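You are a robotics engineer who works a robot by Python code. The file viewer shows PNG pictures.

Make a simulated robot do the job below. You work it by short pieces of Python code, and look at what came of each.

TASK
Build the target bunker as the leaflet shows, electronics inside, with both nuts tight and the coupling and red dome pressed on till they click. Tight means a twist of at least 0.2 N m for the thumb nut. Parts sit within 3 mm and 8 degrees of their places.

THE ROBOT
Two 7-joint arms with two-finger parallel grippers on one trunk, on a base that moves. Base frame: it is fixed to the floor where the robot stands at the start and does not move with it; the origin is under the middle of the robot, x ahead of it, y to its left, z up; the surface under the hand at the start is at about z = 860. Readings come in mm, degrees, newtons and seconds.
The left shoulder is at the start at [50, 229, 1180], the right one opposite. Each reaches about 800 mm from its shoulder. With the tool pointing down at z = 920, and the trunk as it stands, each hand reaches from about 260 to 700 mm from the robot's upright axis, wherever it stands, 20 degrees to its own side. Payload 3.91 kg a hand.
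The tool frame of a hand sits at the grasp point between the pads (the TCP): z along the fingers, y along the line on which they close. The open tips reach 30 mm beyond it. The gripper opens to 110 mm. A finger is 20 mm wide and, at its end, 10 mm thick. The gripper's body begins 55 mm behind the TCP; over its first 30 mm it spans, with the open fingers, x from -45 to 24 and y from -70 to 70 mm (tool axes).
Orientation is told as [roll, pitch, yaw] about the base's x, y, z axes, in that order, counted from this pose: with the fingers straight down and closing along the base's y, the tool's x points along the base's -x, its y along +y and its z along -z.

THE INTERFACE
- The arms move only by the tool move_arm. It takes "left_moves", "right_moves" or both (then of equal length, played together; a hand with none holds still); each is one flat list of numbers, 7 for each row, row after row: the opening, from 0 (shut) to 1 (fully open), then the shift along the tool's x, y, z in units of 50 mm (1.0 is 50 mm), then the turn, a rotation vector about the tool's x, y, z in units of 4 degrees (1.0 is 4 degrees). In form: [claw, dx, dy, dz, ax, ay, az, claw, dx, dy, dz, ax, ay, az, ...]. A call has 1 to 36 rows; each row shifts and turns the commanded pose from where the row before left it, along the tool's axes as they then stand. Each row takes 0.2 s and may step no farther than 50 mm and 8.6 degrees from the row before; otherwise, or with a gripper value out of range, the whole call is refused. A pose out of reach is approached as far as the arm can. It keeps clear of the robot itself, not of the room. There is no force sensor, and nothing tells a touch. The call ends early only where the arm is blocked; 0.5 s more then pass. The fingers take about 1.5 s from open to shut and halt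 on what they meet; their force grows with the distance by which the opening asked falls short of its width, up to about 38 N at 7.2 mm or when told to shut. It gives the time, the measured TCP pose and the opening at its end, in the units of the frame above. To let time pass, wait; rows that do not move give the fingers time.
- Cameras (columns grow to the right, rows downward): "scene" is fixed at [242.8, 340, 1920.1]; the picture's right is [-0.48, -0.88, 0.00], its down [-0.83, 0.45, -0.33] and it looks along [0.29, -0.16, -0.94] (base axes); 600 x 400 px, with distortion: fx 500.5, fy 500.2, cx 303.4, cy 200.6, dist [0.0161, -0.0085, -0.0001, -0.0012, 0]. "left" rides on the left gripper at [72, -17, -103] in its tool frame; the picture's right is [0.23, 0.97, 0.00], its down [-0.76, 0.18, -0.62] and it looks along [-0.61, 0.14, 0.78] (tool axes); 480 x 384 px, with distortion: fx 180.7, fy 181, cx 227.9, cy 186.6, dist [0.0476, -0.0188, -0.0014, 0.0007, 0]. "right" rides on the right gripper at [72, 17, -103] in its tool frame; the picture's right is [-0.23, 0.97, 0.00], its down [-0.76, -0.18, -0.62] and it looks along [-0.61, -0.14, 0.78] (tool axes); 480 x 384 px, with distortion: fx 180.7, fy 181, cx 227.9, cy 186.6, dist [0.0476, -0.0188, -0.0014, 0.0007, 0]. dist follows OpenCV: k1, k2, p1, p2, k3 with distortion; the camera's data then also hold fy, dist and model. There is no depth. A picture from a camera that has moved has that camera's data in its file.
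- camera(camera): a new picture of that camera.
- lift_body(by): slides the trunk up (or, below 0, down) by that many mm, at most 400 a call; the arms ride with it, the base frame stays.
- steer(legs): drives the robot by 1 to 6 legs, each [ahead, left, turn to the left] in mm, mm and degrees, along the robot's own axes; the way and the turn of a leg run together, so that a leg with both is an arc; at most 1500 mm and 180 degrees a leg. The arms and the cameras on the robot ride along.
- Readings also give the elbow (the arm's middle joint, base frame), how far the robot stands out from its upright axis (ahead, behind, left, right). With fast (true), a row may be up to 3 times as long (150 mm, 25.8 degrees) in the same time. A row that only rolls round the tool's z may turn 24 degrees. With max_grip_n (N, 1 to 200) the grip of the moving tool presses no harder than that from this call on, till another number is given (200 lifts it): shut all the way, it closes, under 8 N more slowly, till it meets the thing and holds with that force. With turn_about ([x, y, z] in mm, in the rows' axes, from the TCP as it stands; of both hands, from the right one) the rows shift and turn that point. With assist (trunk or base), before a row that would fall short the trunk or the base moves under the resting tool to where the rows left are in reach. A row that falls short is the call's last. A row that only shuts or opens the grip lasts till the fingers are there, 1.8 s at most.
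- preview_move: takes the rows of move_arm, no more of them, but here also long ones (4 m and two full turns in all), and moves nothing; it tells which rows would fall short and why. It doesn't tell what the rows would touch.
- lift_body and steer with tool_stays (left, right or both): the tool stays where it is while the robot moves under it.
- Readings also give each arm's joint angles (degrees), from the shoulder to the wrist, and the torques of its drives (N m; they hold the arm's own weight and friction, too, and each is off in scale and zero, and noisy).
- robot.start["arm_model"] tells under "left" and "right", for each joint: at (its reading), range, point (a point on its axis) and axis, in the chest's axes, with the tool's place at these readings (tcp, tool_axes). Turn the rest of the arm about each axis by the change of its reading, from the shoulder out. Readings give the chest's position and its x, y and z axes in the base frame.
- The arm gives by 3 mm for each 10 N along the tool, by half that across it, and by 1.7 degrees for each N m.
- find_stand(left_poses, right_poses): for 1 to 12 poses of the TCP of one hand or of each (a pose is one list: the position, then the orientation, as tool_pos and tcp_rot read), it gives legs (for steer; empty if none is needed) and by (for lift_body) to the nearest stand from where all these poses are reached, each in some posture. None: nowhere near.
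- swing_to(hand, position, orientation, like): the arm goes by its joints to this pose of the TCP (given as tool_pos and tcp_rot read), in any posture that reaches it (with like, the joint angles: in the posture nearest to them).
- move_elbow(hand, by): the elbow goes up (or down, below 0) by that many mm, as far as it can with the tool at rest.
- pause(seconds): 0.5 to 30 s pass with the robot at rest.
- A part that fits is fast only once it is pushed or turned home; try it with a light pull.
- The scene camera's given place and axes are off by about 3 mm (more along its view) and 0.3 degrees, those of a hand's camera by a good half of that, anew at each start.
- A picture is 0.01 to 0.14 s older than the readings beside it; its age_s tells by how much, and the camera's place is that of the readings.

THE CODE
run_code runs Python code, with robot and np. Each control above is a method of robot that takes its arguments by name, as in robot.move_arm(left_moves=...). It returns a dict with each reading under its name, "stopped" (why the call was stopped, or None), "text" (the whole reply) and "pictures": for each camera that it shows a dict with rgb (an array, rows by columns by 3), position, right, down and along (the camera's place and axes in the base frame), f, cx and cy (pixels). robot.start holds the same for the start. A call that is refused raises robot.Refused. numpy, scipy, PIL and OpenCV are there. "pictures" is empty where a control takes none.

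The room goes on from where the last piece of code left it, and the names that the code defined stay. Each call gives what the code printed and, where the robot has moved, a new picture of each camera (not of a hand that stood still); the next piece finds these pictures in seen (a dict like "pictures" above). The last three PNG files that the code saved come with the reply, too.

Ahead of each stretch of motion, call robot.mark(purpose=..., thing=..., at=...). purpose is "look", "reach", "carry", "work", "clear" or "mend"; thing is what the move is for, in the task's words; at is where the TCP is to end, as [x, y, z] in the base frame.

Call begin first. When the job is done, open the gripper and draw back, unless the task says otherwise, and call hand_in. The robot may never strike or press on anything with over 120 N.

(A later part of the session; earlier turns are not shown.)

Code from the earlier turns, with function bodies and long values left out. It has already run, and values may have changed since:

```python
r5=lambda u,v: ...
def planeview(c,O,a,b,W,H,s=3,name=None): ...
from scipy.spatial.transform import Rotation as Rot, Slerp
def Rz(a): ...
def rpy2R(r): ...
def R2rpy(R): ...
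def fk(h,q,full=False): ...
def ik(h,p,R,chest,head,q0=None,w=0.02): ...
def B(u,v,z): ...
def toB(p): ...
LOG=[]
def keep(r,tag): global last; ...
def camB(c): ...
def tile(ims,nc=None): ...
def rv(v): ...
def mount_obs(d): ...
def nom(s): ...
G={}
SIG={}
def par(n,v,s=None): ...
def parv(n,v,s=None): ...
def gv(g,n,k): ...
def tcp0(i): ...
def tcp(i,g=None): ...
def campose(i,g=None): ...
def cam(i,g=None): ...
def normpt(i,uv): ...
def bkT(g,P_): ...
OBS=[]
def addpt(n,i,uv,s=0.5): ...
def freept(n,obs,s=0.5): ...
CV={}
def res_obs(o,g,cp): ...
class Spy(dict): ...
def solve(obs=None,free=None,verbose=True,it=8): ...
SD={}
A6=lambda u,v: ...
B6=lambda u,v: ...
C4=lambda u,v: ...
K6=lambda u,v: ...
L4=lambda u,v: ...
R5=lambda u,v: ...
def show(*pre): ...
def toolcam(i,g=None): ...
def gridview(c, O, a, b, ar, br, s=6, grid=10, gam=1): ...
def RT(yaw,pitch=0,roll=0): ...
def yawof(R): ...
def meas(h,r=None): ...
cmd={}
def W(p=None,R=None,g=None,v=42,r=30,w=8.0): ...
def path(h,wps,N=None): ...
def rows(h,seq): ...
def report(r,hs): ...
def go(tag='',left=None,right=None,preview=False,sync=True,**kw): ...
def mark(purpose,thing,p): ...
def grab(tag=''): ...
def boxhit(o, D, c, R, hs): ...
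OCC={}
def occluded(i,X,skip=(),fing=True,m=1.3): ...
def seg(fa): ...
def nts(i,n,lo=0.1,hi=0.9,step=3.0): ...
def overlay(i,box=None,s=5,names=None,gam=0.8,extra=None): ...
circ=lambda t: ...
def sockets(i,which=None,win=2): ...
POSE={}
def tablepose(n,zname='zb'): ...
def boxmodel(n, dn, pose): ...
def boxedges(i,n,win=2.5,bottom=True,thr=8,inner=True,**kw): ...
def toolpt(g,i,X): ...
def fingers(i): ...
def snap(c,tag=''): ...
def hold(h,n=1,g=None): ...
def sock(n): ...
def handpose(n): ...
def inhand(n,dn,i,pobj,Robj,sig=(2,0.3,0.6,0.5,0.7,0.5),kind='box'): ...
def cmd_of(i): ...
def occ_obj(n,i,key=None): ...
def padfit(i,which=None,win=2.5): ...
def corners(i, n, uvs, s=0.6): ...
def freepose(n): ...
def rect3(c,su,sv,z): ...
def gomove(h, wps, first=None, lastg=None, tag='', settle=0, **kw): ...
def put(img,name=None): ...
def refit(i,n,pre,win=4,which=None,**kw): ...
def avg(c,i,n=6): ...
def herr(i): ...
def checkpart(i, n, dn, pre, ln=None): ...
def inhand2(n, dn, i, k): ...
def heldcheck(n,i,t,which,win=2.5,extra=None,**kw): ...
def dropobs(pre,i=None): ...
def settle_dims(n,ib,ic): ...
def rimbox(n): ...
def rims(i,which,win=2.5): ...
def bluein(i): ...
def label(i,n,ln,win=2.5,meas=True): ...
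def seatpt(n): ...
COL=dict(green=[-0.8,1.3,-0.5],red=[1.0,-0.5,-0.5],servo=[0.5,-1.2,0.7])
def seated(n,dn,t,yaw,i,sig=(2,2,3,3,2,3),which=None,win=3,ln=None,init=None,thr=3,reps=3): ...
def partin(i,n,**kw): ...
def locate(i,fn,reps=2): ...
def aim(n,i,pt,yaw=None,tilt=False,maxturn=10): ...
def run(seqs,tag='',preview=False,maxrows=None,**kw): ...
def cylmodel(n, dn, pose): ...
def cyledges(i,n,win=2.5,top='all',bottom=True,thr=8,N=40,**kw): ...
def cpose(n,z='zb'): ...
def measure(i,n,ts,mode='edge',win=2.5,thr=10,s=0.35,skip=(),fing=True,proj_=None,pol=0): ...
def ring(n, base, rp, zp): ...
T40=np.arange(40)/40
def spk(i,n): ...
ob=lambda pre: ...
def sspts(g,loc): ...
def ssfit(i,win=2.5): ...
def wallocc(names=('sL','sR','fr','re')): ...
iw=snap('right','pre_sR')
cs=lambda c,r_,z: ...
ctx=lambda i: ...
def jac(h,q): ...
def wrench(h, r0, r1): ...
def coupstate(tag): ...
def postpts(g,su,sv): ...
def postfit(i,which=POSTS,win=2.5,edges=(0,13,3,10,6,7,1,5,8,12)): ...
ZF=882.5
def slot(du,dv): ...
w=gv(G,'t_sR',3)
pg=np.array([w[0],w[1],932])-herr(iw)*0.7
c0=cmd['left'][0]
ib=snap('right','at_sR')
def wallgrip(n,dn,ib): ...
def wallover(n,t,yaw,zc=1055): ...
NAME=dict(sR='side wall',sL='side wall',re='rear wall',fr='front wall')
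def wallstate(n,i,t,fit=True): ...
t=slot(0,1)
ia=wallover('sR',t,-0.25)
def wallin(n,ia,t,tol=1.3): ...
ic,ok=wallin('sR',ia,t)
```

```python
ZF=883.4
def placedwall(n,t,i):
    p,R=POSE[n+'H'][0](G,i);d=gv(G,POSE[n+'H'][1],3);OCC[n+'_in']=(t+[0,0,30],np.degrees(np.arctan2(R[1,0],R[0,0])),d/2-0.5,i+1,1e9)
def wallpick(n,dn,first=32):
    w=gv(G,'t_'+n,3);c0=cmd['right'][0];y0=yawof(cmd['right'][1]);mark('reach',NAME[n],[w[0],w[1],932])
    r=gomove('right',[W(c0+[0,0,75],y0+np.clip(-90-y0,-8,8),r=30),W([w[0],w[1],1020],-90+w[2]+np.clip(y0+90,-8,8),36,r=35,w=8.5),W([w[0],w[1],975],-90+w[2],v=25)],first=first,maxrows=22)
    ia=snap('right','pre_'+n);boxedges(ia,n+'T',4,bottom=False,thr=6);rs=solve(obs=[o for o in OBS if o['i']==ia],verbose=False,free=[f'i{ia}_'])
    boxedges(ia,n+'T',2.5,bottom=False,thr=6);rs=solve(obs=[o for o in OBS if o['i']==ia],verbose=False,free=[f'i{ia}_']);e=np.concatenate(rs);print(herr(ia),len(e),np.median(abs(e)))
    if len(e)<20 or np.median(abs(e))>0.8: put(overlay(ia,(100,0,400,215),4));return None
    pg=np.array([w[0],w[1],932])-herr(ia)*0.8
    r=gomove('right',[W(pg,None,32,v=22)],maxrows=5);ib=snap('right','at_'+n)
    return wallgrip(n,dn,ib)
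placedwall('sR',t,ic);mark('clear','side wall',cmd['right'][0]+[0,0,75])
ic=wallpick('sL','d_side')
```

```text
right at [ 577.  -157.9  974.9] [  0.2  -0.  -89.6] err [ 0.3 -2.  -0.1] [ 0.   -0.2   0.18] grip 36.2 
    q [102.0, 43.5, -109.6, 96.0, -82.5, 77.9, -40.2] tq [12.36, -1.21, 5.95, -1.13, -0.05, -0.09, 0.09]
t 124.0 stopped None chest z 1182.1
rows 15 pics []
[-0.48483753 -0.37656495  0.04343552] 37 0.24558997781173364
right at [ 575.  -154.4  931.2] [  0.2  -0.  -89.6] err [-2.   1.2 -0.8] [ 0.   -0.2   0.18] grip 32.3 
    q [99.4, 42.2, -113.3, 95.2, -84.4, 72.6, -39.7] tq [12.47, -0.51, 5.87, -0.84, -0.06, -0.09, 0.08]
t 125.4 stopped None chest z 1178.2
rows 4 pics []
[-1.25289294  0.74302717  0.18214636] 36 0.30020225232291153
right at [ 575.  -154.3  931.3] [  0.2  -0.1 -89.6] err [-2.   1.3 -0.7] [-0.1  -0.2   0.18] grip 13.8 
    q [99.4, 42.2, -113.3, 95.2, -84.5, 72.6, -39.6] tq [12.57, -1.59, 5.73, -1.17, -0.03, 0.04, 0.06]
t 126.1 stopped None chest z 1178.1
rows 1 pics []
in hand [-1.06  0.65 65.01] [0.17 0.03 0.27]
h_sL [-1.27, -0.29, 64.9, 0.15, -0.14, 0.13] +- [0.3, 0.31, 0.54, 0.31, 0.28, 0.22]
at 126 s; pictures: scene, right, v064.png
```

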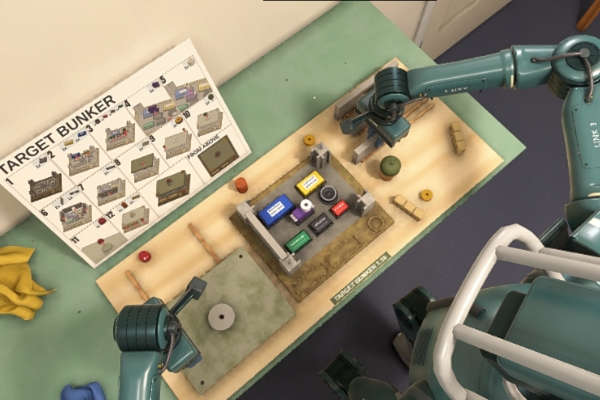

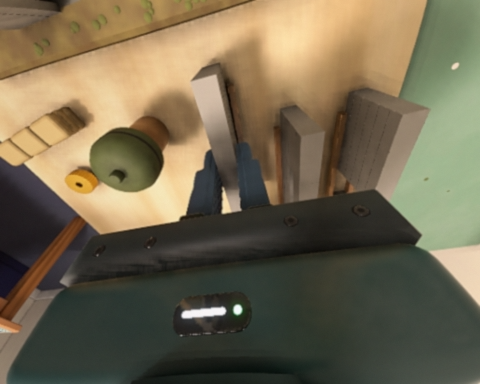

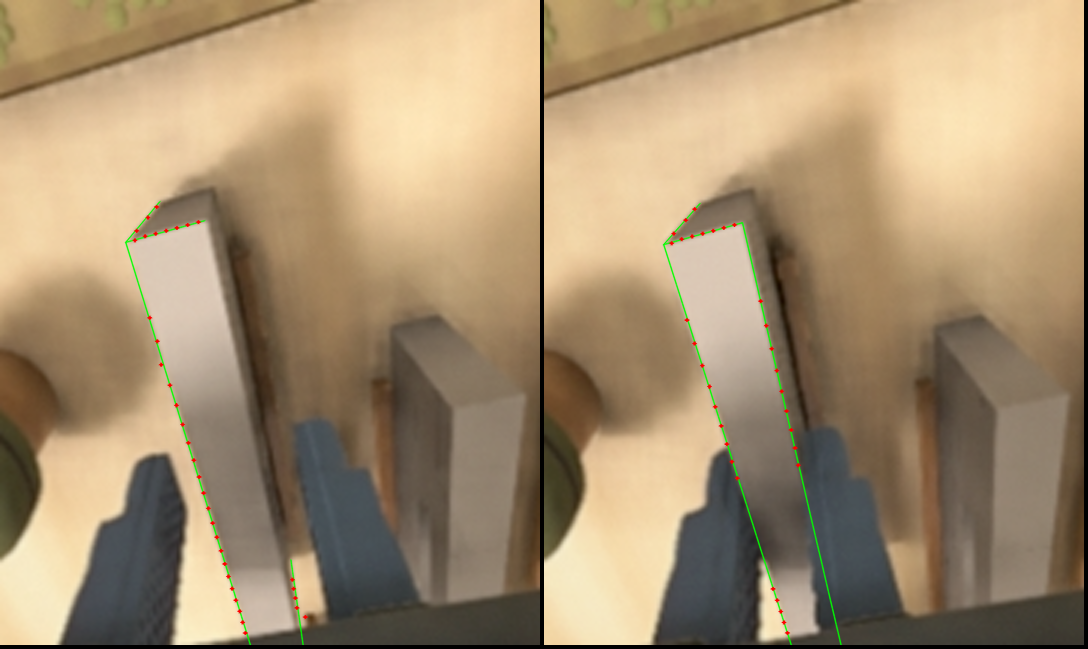

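```python
def wallover(n,t,yaw,zc=1055,bias=(0,0,0)):
    c0=cmd['right'][0];y0=yawof(cmd['right'][1]);hz=G[f'h_{n}2'];hx=G[f'h_{n}0']
    q=t-RT(yaw)@[hx,0,hz]+bias;mark('carry',NAME[n],q)
    mv=[W(c0+[0,0,72],y0,r=1),W([c0[0],c0[1],zc],y0+np.clip(yaw-y0,-15,15),r=45),W([q[0],q[1],zc],yaw,r=25,w=8.5),W(q+[0,0,65],v=20)]
    r=go('over_'+n,right=mv,maxrows=24);i=snap('right','over_'+n);d=wallstate(n,i,t);return i,d
def wallin(n,ia,t,d):
    ib=ia
    if np.abs(d[:2]).max()>1.5:
        pc,Rn=aim(n+'H',ia,t+[0,0,61.5],G['bk3'],tilt=True)
        r=gomove('right',[W(pc,Rn,v=5)],maxrows=6);ib=snap('right','mouth_'+n);d=wallstate(n,ib,t)
        if np.abs(d[:2]).max()>2.2: put(overlay(ib,(60,0,400,215),4));return ib,False
    pc,Rn=aim(n+'H',ib,t,G['bk3'],tilt=True)
    r=gomove('right',[W(pc+[0,0,min(61,d[2]-1)],Rn,v=4,r=1),W(pc+[0,0,52],v=5,r=1),W(pc+[0,0,8],v=14,r=2),W(pc,v=5)],maxrows=13);ic=snap('right','in_'+n);d=wallstate(n,ic,t)
    put(overlay(ic,(100,0,400,215),3,gam=0.7));return ic,abs(d[2])<2
t=slot(0,-1);ia,d=wallover('sL',t,-0.4,bias=(2,0,0))
if np.abs(d[:2]).max()<5: ic,ok=wallin('sL',ia,t,d);print(ok)
```

```text
right at [ 550.   -37.  1013.2] [ 0.   0.  -0.6] err [-1.3  0.4 -0.1] [ 0.   0.  -0.2] grip 13.8 
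    q [101.8, 29.2, -100.8, 97.3, -80.4, 83.8, -112.9] tq [13.3, -0.76, 6.68, -1.26, -0.09, -0.06, 0.1]
t 129.7 stopped None chest z 1178.8
rows 16 pics []
hand err [-2.62 -0.03  0.84] sd [0.14, 0.12, 0.24]
in hand [-0.71 -0.33 64.85  0.23  0.32  0.16] wall off by [-1.2  -0.45 65.89] turn [-0.31  0.33 -0.43]
right at [550.6 -37.1 947.7] [ 0.5 -0.3  0.1] err [-1.5  0.2  0.3] [0.19 0.03 0.07] grip 13.8 
    q [95.6, 28.6, -105.0, 97.0, -86.7, 76.7, -112.6] tq [12.48, -1.03, 6.36, -1.24, 0.03, 0.03, 0.04]
t 131.9 stopped None chest z 1180.7
rows 10 pics []
hand err [-1.99  0.06  0.23] sd [0.1, 0.06, 0.19]
in hand [-1.07 -0.32 64.67  0.19  0.22  0.2 ] wall off by [ 1.06  0.26 -0.43] turn [ 0.18 -0.16  0.13]
True
at 132 s; pictures: scene, right, v065.png
```

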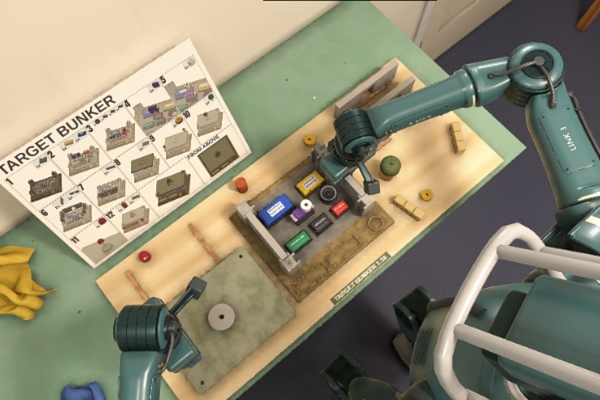

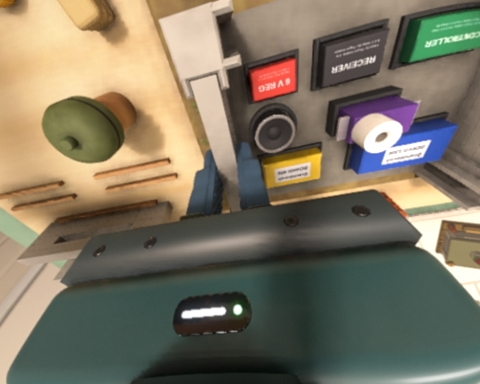

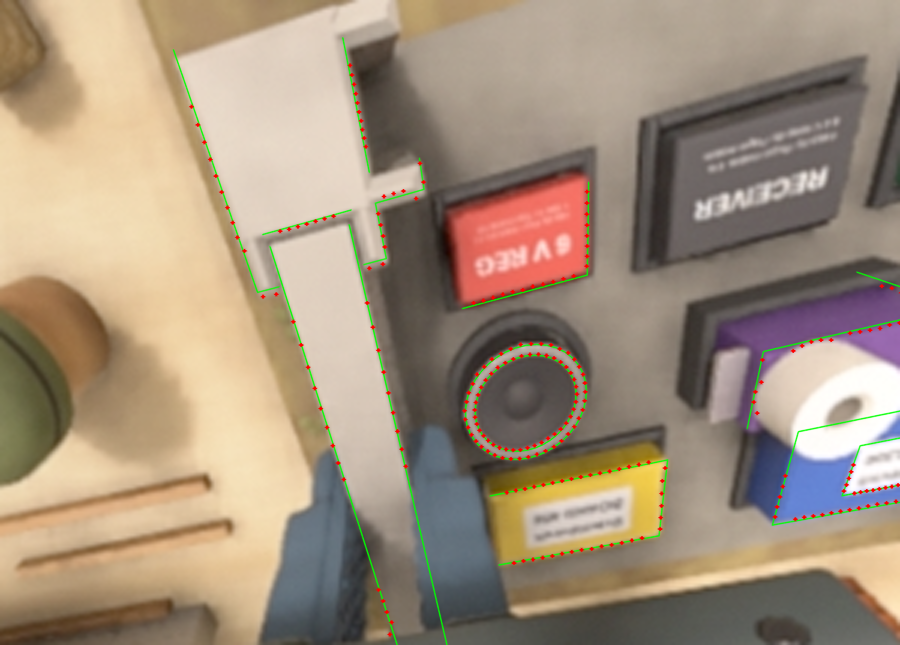

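```python
placedwall('sL',t,ic);mark('clear','side wall',cmd['right'][0]+[0,0,75])
ic=wallpick('re','d_long')
put(tile([gridview(cam(i),[u,0,0],[0,-1,0],[0,0,-1],(125,335),(-935,-860),4,10,0.7) for i,u in ((0,679.6),(7,679.6),(7,624.3),(0,624.3))],2))
```

```text
right at [ 687.  -229.8  975.6] [ -0.2  -0.1 -89.6] err [ 0.3 -0.3  0.6] [-0.1   0.2   0.13] grip 35.3 
    q [96.5, 34.1, -107.2, 58.8, -78.2, 81.4, -67.4] tq [14.86, -1.19, 5.25, -1.77, -0.03, -0.1, 0.01]
t 135.8 stopped None chest z 1182.1
rows 15 pics []
[-0.28089238 -0.09237869  0.94924126] 33 0.28723961029292333
right at [ 685.1 -230.7  931.5] [ -0.1   0.  -89.6] err [-1.8 -1.2  0.3] [-0.    0.1   0.13] grip 32.6 
    q [92.1, 33.6, -107.6, 57.7, -79.5, 77.1, -67.7] tq [15.49, -0.49, 4.9, -1.23, -0.01, -0.08, 0.04]
t 137.6 stopped None chest z 1182.1
rows 4 pics []
[-1.51383706e+00 -7.76469597e-01 -3.95210692e-04] 18 0.3692695442577185
at 138 s; pictures: scene, right, v066.png, v067.png
```

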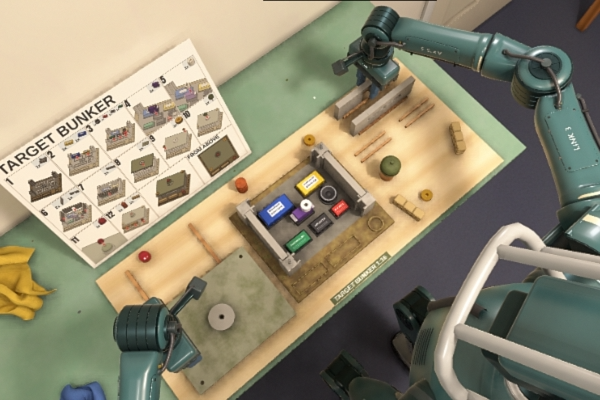

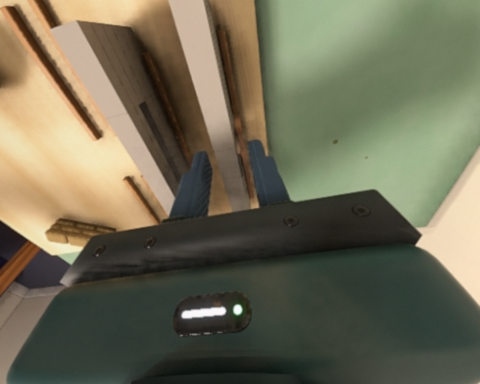

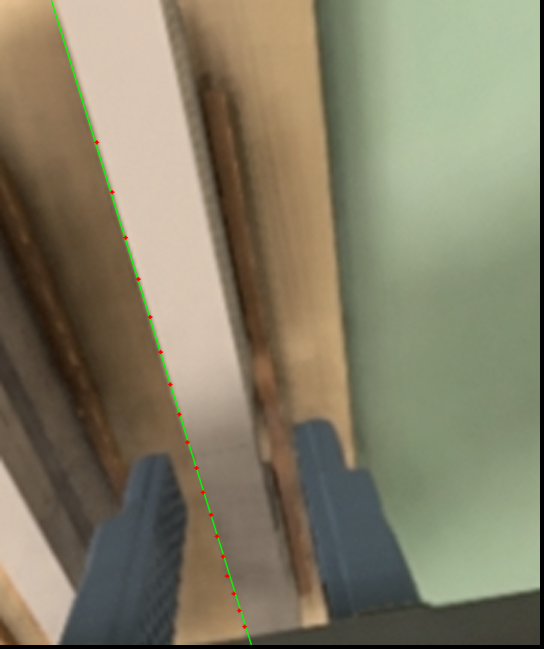

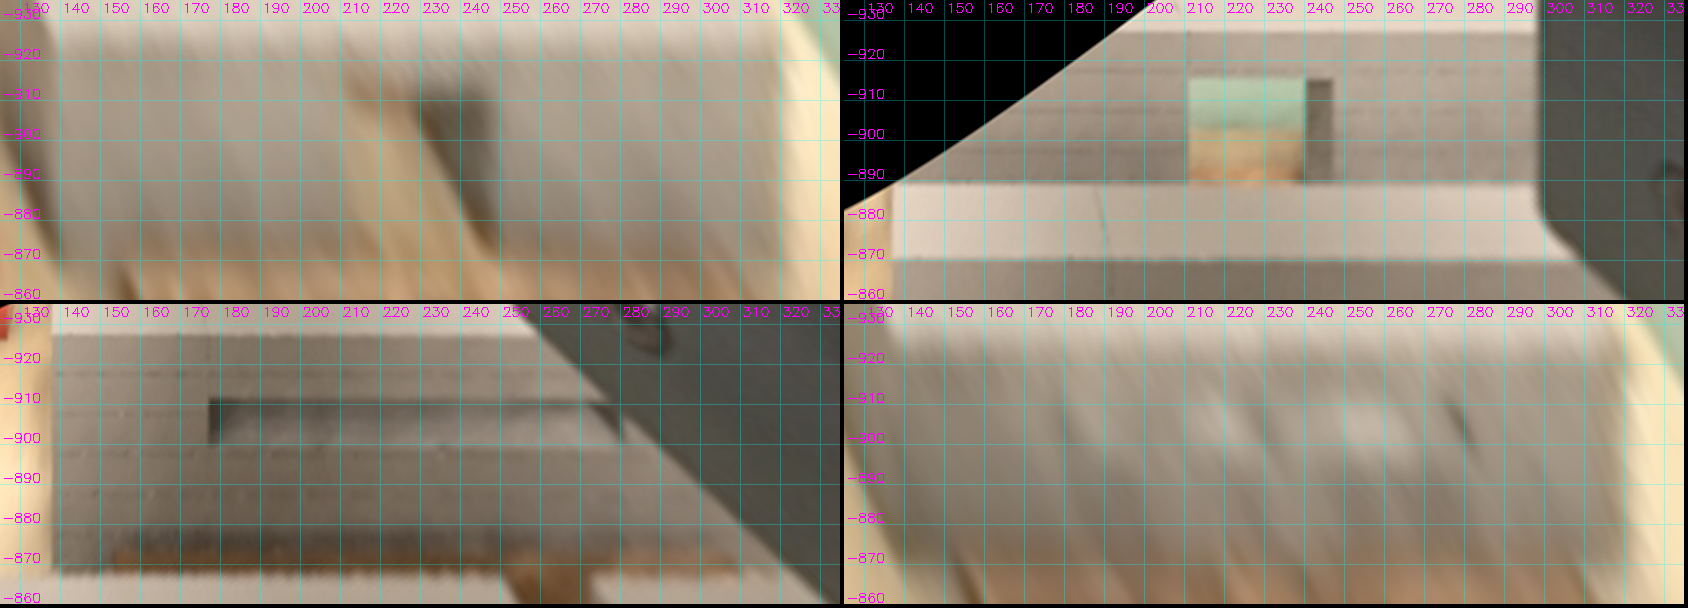

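```python
def wallgrip(n,dn,ib,others=()):
    for rep in range(2):
        for m in (n,)+tuple(others): boxedges(ib,m+'T',3.5 if rep==0 else 2.5,bottom=False,thr=6)
        rs=solve(obs=[o for o in OBS if o['i']==ib],verbose=False,free=[f'i{ib}_'])
    e=np.concatenate(rs);print(herr(ib),len(e),np.median(abs(e)),[round(float(SD[f'i{ib}_{k}']),2) for k in range(3)]);ims=[overlay(ib,(40,0,330,215),3)];ic=None
    if len(e)>15 and np.median(abs(e))<0.8 and np.abs(herr(ib)).max()<3:
        r=gomove('right',None,first=0,max_grip_n=200);ic=snap('right','grip_'+n)
        for k in range(6): G[f'i{ic}_{k}']=G[f'i{ib}_{k}']
        if others:
            for m in others: boxedges(ic,m+'T',2.5,bottom=False,thr=6)
            solve(obs=[o for o in OBS if o['i']==ic],verbose=False,free=[f'i{ic}_'])
        inhand2(n,dn,ic,'t_'+n);G[f'h_{n}1']=-0.3;SIG[f'h_{n}1']=(-0.3,0.4);OCC.pop(n+'T')
        SIG[f'h_{n}0']=(G[f'h_{n}0'],0.4);SIG[f'h_{n}4']=(G[f'h_{n}4'],0.2)
        for rep in range(2): boxedges(ic,n+'H',3,bottom=False,thr=6);solve(obs=[o for o in OBS if o['i']==ic],verbose=False,free=[f'h_{n}{k}' for k in range(6)])
        print(gv(G,'h_'+n,6).round(2));ims.append(overlay(ic,(40,0,330,215),3))
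    put(tile(ims));return ic
ib=len(LOG)-1;print(LOG[ib]['tag'])
for m in ('fr','re'): boxedges(ib-1,m+'T',2.5,bottom=False,thr=6)
mark('reach','rear wall',cmd['right'][0])
ic=wallgrip('re','d_long',ib,('fr',))
```

```text
at_re
[-1.51099324 -0.94249493  0.13949454] 80 0.36557367665060203 [0.11, 0.1, 0.23]
right at [ 685.2 -230.7  931.6] [ -0.1   0.  -89.6] err [-1.7 -1.3  0.4] [-0.    0.1   0.13] grip 13.3 
    q [92.1, 33.6, -107.6, 57.7, -79.5, 77.1, -67.7] tq [15.1, -0.55, 4.85, -1.4, -0.03, 0.01, 0.0]
t 138.4 stopped None chest z 1182.2
rows 1 pics []
in hand [ 0.87  1.21 64.3 ] [-0.01 -0.08  0.1 ]
[ 0.87 -0.21 64.47  0.12 -0.09  0.25]
at 138 s; pictures: scene, right, v068.png
```

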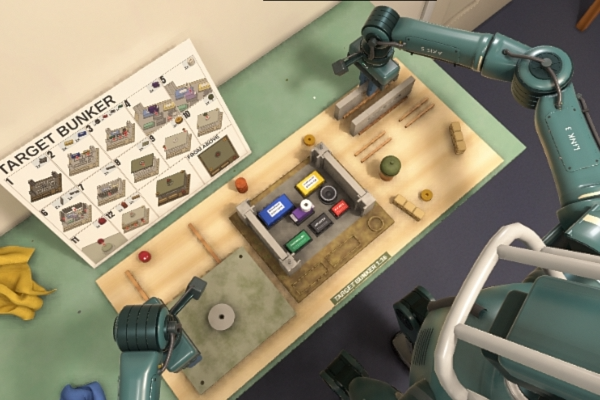

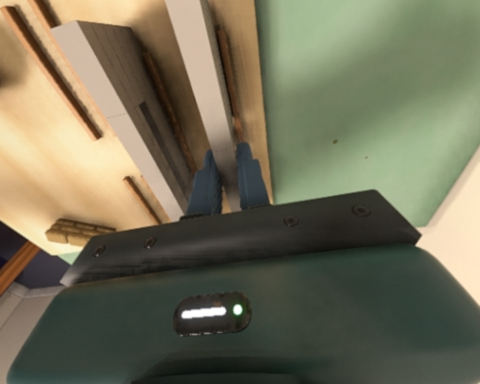

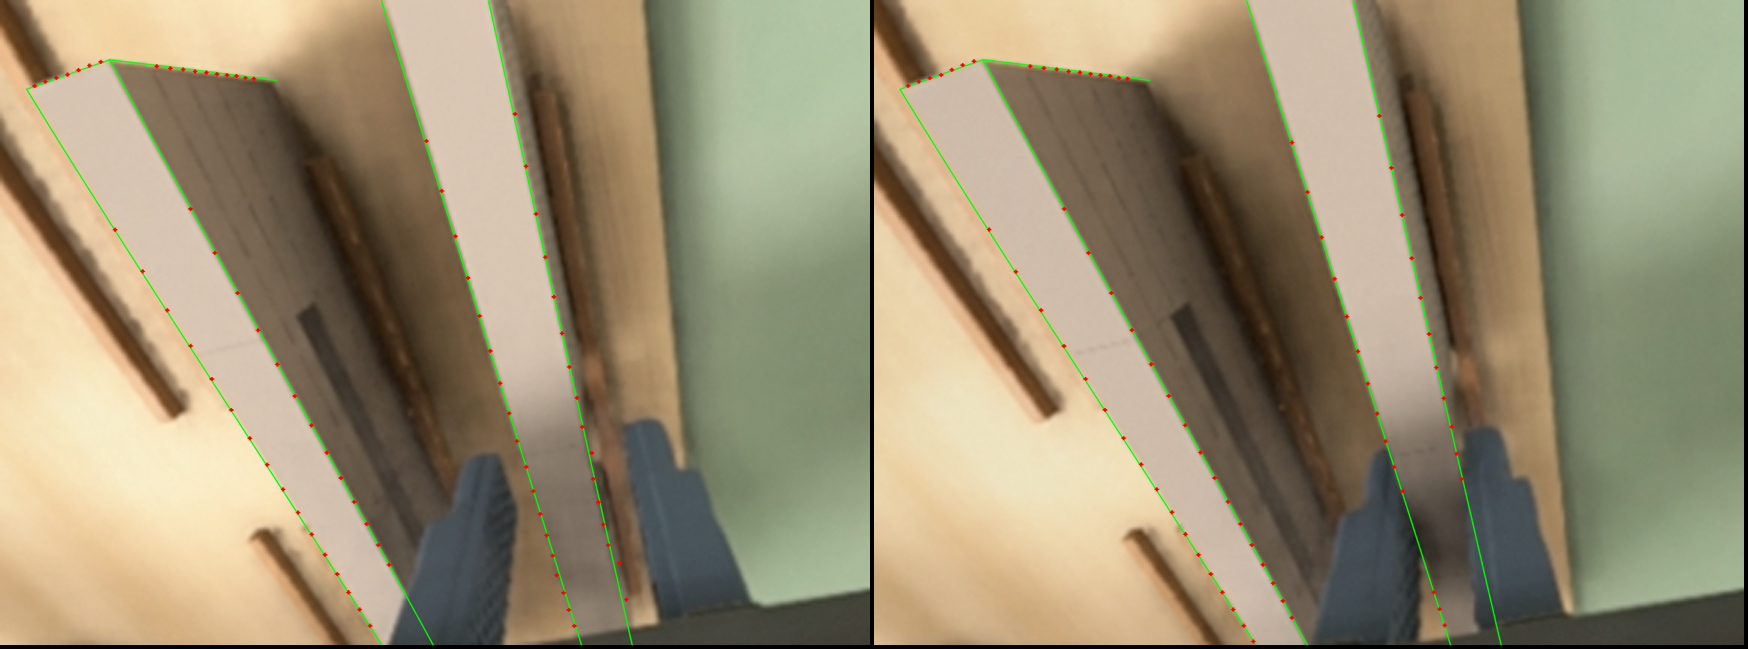

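```python
t=slot(1,0);ia,d=wallover('re',t,-90.4,bias=(1,0,0))
put(overlay(ia,(60,0,400,215),4,[f'reH_b{k}' for k in range(4)],gam=0.7))
if np.abs(d[:2]).max()<5: ic,ok=wallin('re',ia,t,d);print(ok)
```

```text
right at [ 623.4   63.2 1013. ] [  0.1   0.1 -90.1] err [-2.9 -2.4  0.1] [ 0.1 -0.1  0.3] grip 13.3 
    q [100.8, 4.5, -104.2, 63.7, -74.4, 83.0, -33.0] tq [15.45, 0.68, 5.67, -2.18, -0.08, 0.0, 0.06]
t 141.5 stopped None chest z 1179.4
rows 13 pics []
hand err [-3.11  0.25  0.48] sd [0.17, 0.15, 0.23]
in hand [ 0.87 -0.22 64.46  0.1  -0.11  0.31] wall off by [-2.21  0.41 65.49] turn [ 0.04 -0.02 -0.13]
right at [ 625.3   63.9 1009.5] [  0.    0.1 -90.1] err [-3.2 -1.4  0.6] [ 0.14 -0.02  0.17] grip 13.3 
    q [100.4, 4.3, -104.3, 62.9, -74.5, 82.9, -33.5] tq [15.21, -0.23, 5.56, -2.2, -0.04, -0.1, 0.01]
t 142.3 stopped None chest z 1179.4
rows 3 pics []
hand err [-2.87  0.01  1.42] sd [0.17, 0.16, 0.24]
in hand [ 0.87 -0.2  64.13  0.19 -0.07  0.13] wall off by [ 0.29 -0.23 62.78] turn [0.05 0.08 0.01]
right at [626.4  65.4 948.5] [ -0.2  -0.1 -89.9] err [-1.7 -0.2  2.4] [-0.01  0.26  0.39] grip 13.3 
    q [94.5, 3.5, -106.9, 62.0, -77.9, 77.6, -33.4] tq [14.92, -0.13, 5.46, -2.16, -0.2, -0.21, 0.1]
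t 144.3 stopped None chest z 1179.5
rows 9 pics []
hand err [-2.08  0.6   2.92] sd [0.09, 0.08, 0.19]
in hand [ 8.700e-01 -2.100e-01  6.433e+01  1.400e-01 -8.000e-02  5.000e-02] wall off by [0.55 0.61 1.3 ] turn [-0.01  0.16  0.27]
True
at 144 s; pictures: scene, right, v069.png, v070.png
```

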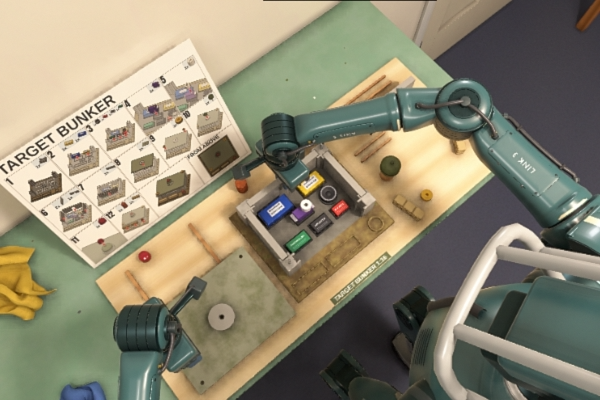

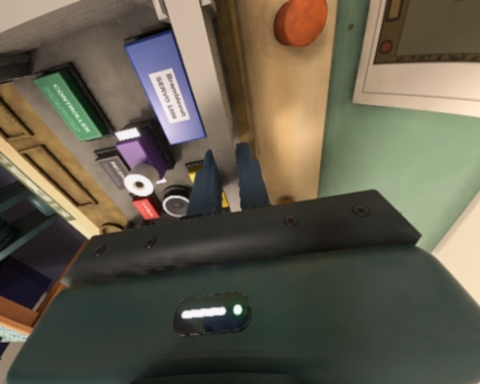

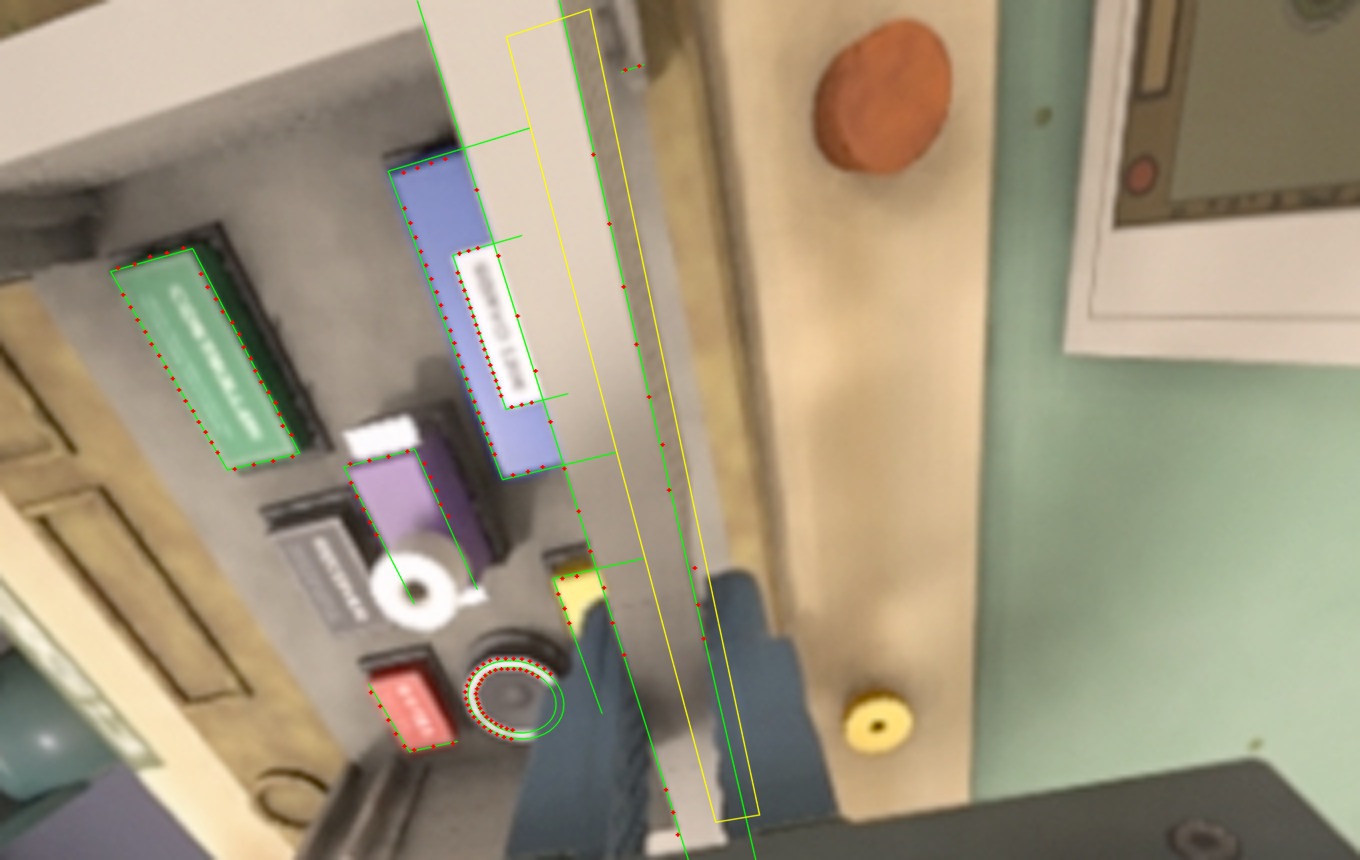

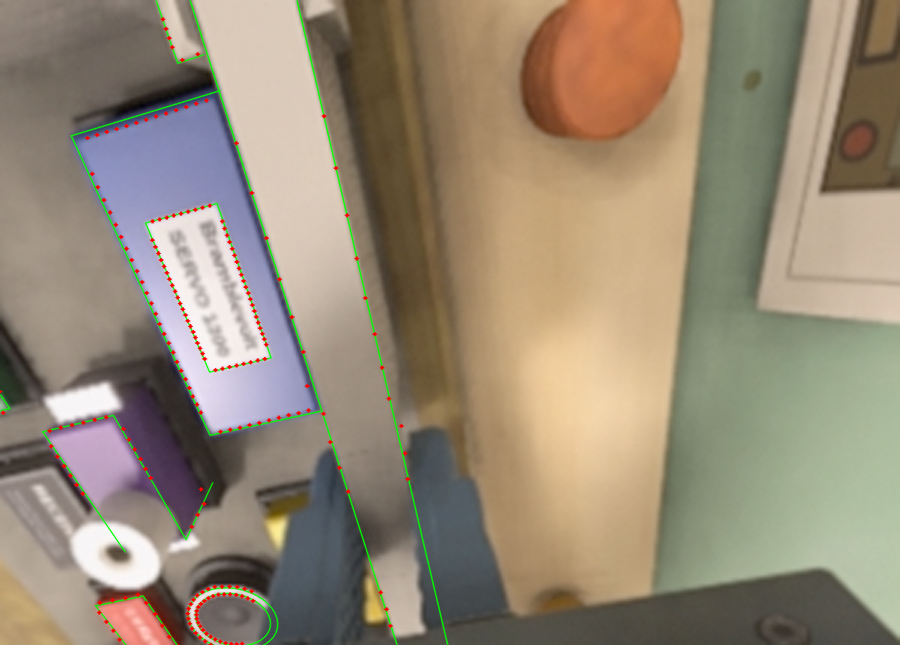

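```python
placedwall('re',t,ic);mark('clear','rear wall',cmd['right'][0]+[0,0,75])
def wallpick(n,dn,first=32,dv=0):
    w=gv(G,'t_'+n,3)+[0,dv,0];c0=cmd['right'][0];y0=yawof(cmd['right'][1])
    r=gomove('right',None,first=first);ir=snap('right','rel');mark('reach',NAME[n],[w[0],w[1],932])
    r=gomove('right',[W(c0+[0,0,75],y0+np.clip(-90-y0,-8,8),r=30),W([w[0]+1.3,w[1],1020],-90+w[2]+np.clip(y0+90,-8,8),36,r=35,w=8.5),W([w[0]+1.3,w[1],975],-90+w[2],v=25)],maxrows=22)
    ia=snap('right','pre_'+n);boxedges(ia,n+'T',4,bottom=False,thr=6);rs=solve(obs=[o for o in OBS if o['i']==ia],verbose=False,free=[f'i{ia}_'])
    boxedges(ia,n+'T',2.5,bottom=False,thr=6);rs=solve(obs=[o for o in OBS if o['i']==ia],verbose=False,free=[f'i{ia}_']);e=np.concatenate(rs);print(herr(ia),len(e),np.median(abs(e)))
    if len(e)<20 or np.median(abs(e))>0.8: put(overlay(ia,(100,0,400,215),4));return None
    pg=np.array([w[0]+0.5,w[1],932])-herr(ia)*0.8
    r=gomove('right',[W(pg,None,32,v=22)],maxrows=5);ib=snap('right','at_'+n)
    return wallgrip(n,dn,ib)
ic=wallpick('fr','d_long',dv=9)
```

```text
right at [625.9  65.2 946.4] [  0.3  -0.3 -89.9] err [-2.2 -0.4  0.3] [-0.21 -0.24  0.39] grip 31.7 
    q [94.6, 3.4, -107.1, 62.2, -78.3, 77.5, -33.1] tq [15.39, -0.64, 5.09, -1.49, -0.11, -0.09, 0.1]
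t 145.0 stopped None chest z 1179.4
rows 1 pics []
right at [ 630.4 -221.1  974.7] [  0.2  -0.2 -89.8] err [-2.3 -0.7 -0.3] [-0.2  -0.2   0.39] grip 35.8 
    q [100.2, 43.3, -109.4, 79.2, -80.5, 79.3, -56.3] tq [13.3, -0.94, 5.77, -1.25, -0.11, -0.12, 0.08]
t 147.8 stopped None chest z 1180.6
rows 12 pics []
[-0.86817815 -1.62431645 -1.08582606] 35 0.25760077341953797
right at [ 631.5 -221.1  932.9] [  0.3  -0.2 -89.9] err [-1.1 -1.9  0. ] [-0.2  -0.3   0.29] grip 32.7 
    q [95.8, 42.5, -110.2, 78.3, -82.6, 74.9, -55.9] tq [13.38, -1.62, 6.03, -1.27, -0.06, -0.16, 0.11]
t 149.0 stopped None chest z 1180.6
rows 4 pics []
[-0.68979406 -0.97415553  0.0741999 ] 42 0.2103525958892144 [0.12, 0.08, 0.57]
right at [ 631.5 -221.   932.9] [  0.2  -0.2 -89.9] err [-1.1 -1.8  0. ] [-0.2  -0.2   0.29] grip 13.5 
    q [95.8, 42.5, -110.2, 78.3, -82.6, 74.9, -55.9] tq [13.55, -1.49, 5.87, -1.48, -0.07, -0.03, 0.07]
t 149.7 stopped None chest z 1180.6
rows 1 pics []
in hand [-9.21 -0.8  65.7 ] [0.24 0.18 0.28]
[-9.22 -0.28 65.77  0.25  0.16  0.11]
at 150 s; pictures: scene, right, v071.png
```

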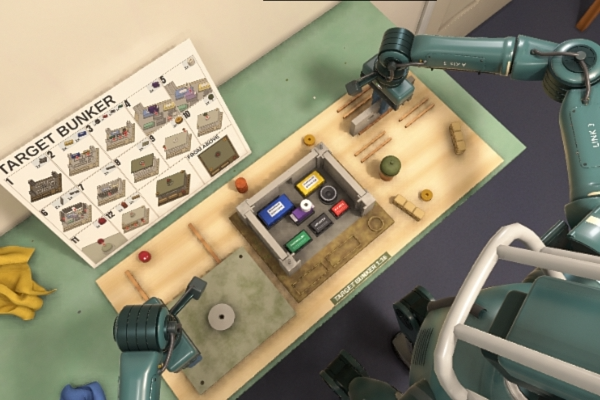

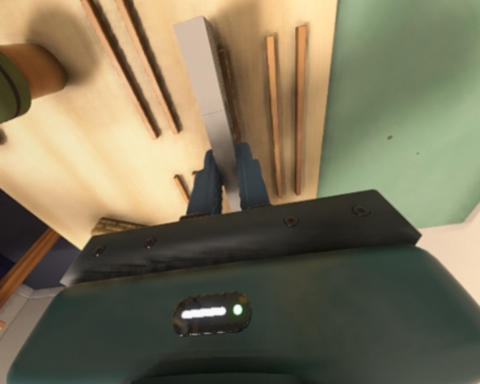

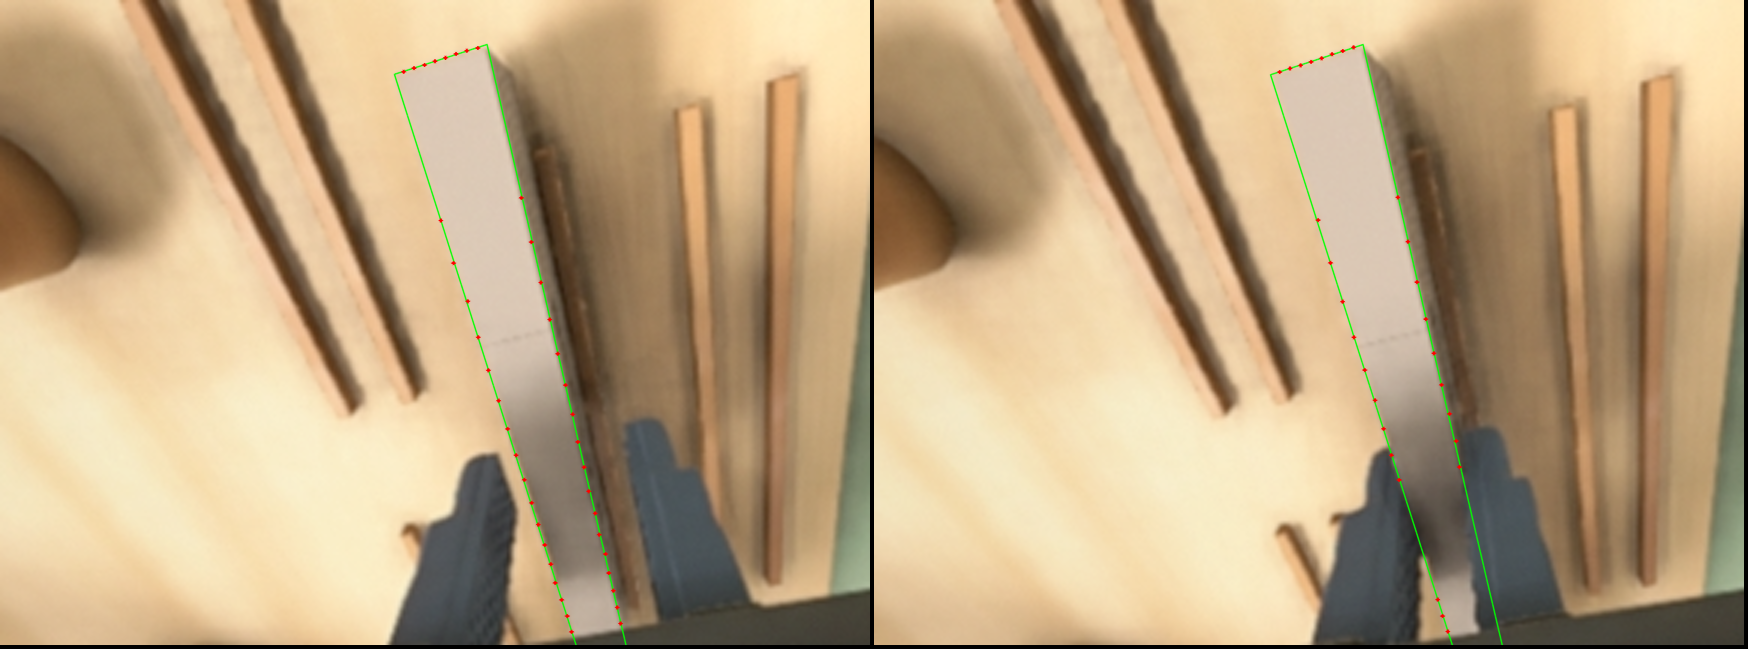

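```python
SIG['h_fr4']=(G['h_fr4'],0.5)
t=slot(-1,0);ia,d=wallover('fr',t,-90.5,bias=(2,0,0))
if np.abs(d[:2]).max()<5: ic,ok=wallin('fr',ia,t,d);print(ok)
else: put(overlay(ia,(60,0,400,215),4,[f'frH_b{k}' for k in range(4)],gam=0.7))
```

```text
right at [ 476.5   74.3 1013.9] [  0.    0.2 -90.5] err [-2.3 -2.  -0.3] [ 0.2 -0.  -0. ] grip 13.5 
    q [107.9, 12.1, -104.7, 101.3, -74.5, 76.3, -4.5] tq [11.91, 1.2, 6.09, -2.12, -0.11, -0.07, 0.06]
t 152.9 stopped None chest z 1180.2
rows 14 pics []
hand err [-3.15 -0.9   0.65] sd [0.15, 0.15, 0.23]
in hand [-9.25 -0.28 65.53  0.32  0.29  0.12] wall off by [-1.35 -0.7  65.86] turn [ 0.49  0.26 -0.27]
right at [476.7  75.3 947.8] [  0.6  -0.1 -90. ] err [-3.1 -2.3 -0.4] [ 0.38 -0.34  0.23] grip 13.5 
    q [101.7, 10.1, -110.0, 100.6, -82.0, 70.8, -2.8] tq [11.7, -0.34, 5.65, -1.56, -0.01, 0.02, 0.09]
t 155.1 stopped None chest z 1180.2
rows 10 pics []
hand err [-3.22 -0.41  1.33] sd [0.07, 0.07, 0.17]
in hand [-9.29 -0.3  65.62  0.25  0.28  0.12] wall off by [0.26 0.5  0.59] turn [ 0.03 -0.35  0.19]
True
at 155 s; pictures: scene, right, v072.png
```

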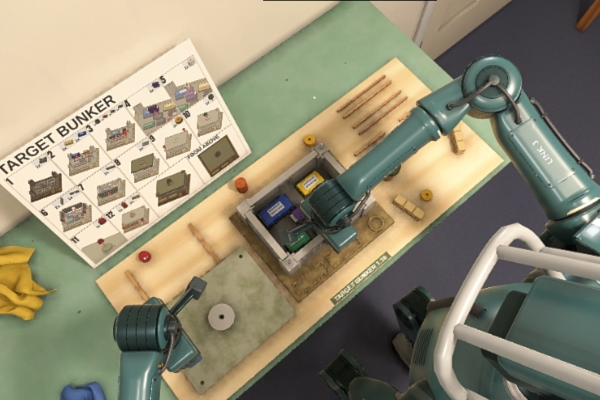

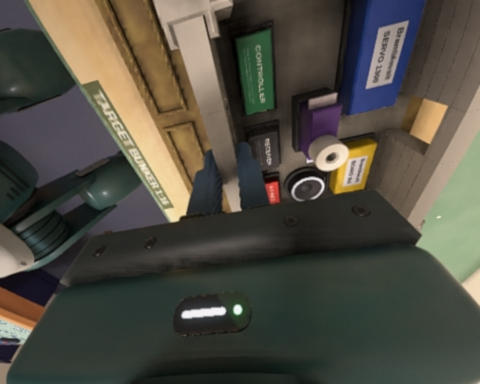

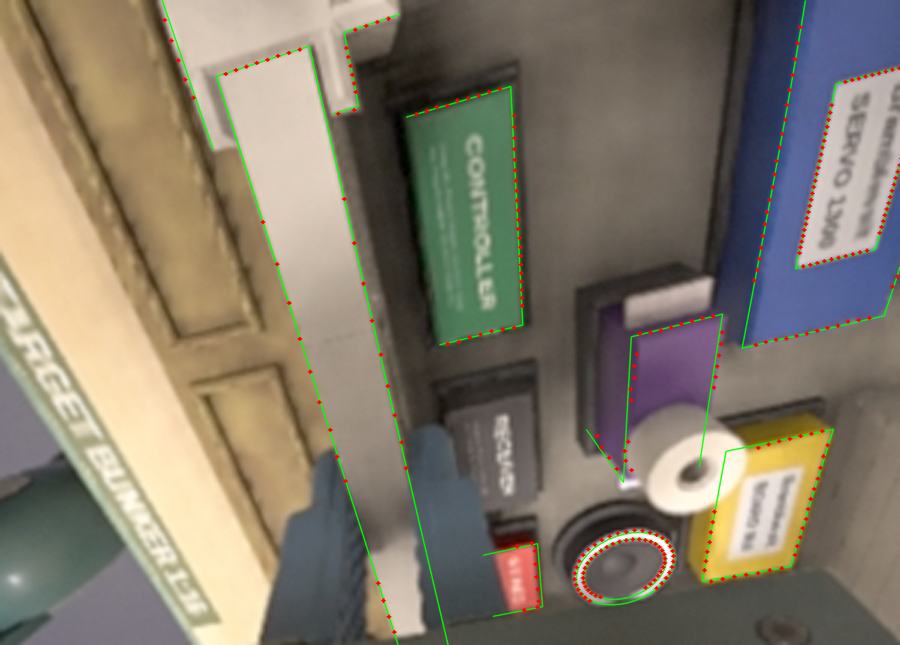

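```python
placedwall('fr',t,ic);mark('clear','front wall',cmd['right'][0])
r=gomove('right',None,first=34);ifr=snap('right','rel_fr');wallstate('fr',ifr,t,fit=False)
TAG=lambda tg:[i for i,d in enumerate(LOG) if d['tag']==tg]
print(TAG('wait'),TAG('over_sR'),TAG('in_sR'))
parv('d_roof',[180,240,12],[3,3,2]);parv('f_roof',[489.5,338.3,876,0,0,0],[3,3,3,0.3,0.3,2]);boxmodel('roofT','d_roof',freepose('f_roof'))
parv('ro_',[28,10,4.2,74.26,104.24,5],[2,3,1.5,0.3,0.3,2])  # boss radius, boss height, hole radius, hole u, v, middle hole radius
def roofcurves(n):
    def f(g,t,i,c,r_,dz):
        p,R=POSE[n][0](g,i);return (circ(np.asarray(t))*r_+[c[0],c[1],g['d_roof2']+dz])@R.T+p
    CV[n+'boss']=lambda g,t,i:f(g,t,i,(0,0),g['ro_0'],g['ro_1']);CV[n+'bossb']=lambda g,t,i:f(g,t,i,(0,0),g['ro_0'],0)
    CV[n+'hFL']=lambda g,t,i:f(g,t,i,(-g['ro_3'],g['ro_4']),g['ro_2'],0);CV[n+'hBR']=lambda g,t,i:f(g,t,i,(g['ro_3'],-g['ro_4']),g['ro_2'],0)
    CV[n+'hC']=lambda g,t,i:f(g,t,i,(0,0),g['ro_5'],g['ro_1'])
roofcurves('roofT')
def rooffit(i,n,win=2.5,boss=True,**kw):
    boxedges(i,n,win,bottom=False,thr=6,**kw)
    if boss: measure(i,n+'boss',T40,'edge',win,6,skip=(n,))
    if LOG[i]['cam']!='scene':
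        for h in ('hFL','hBR'): measure(i,n+h,np.arange(16)/16,'edge',min(win,2),10,pol=1,skip=(n,))
RI=[2,5,6,8,26]+TAG('wait')[1:]+TAG('over_sR')+TAG('in_sR')+[42]
for rep in range(4):
    for i in RI: rooffit(i,'roofT',4 if rep<2 else 2)
    solve(obs=ob('roofT'),verbose=False,free=['d_roof','f_roof','ro_'])
show('d_roof','f_roof','ro_')
il=TAG('wait')[-1]
put(tile([overlay(il,(120,0,400,180),3),overlay(8,(270,0,480,210),3),overlay(TAG('in_sR')[0],(260,0,480,170),3)]))
# nuts
parv('d_nut',[13,10],[1.5,3]);parv('t_nA',[412.7,-163.5]);parv('t_nB',[683.5,-52]);cylmodel('nAT','d_nut',cpose('t_nA'));cylmodel('nBT','d_nut',cpose('t_nB'))
COL['nut']=[0.5,0.3,-0.9]
for rep in range(3):
    for i in (4,7,25): cyledges(i,'nAT',4 if rep==0 else 2,bottom=False)
    for i in (37,38,TAG('over_re')[0],6): cyledges(i,'nBT',4 if rep==0 else 2,bottom=False)
    solve(obs=ob(('nAT','nBT')),verbose=False,free=['d_nut','t_nA','t_nB'])
show('d_nut','t_nA','t_nB')
put(tile([overlay(25,(60,35,140,115),5,['nAT_b']),overlay(38,(140,45,220,125),5,['nBT_b']),overlay(37,(145,35,225,115),5,['nBT_b']),overlay(TAG('over_re')[0],(255,155,305,205),8,['nBT_b'])]))
```

```text
right at [477.8  76.8 946.4] [  0.6  -0.1 -90. ] err [-2.  -0.8 -1.8] [ 0.38 -0.34  0.23] grip 33.4 
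    q [101.6, 10.0, -110.0, 100.6, -82.1, 70.7, -2.7] tq [11.95, -0.03, 5.56, -1.41, -0.05, -0.03, 0.08]
t 155.6 stopped None chest z 1180.2
rows 1 pics []
hand err [-3.34 -0.22  0.07] sd [0.07, 0.06, 0.18]
in hand [-9.29 -0.3  65.62  0.25  0.28  0.12] wall off by [ 0.22  0.67 -0.67] turn [ 0.02 -0.43  0.12]
[26, 68] [70] [72]
d_roof [180.77, 241.51, 10.49] +- [0.26, 0.28, 1.67]
f_roof [489.81, 338.5, 872.62, -0.25, -2.45, -0.19] +- [0.1, 0.07, 1.67, 0.1, 0.11, 0.07]
ro_ [25.86, 12.86, 3.28, 74.27, 104.01, 5.0] +- [0.07, 0.28, 0.09, 0.17, 0.15, 0.0]
d_nut [12.82, 13.21] +- [0.06, 0.35]
t_nA [412.82, -164.27] +- [0.21, 0.12]
t_nB [680.25, -52.86] +- [0.14, 0.11]
at 156 s; pictures: scene, right, v073.png, v074.png
```

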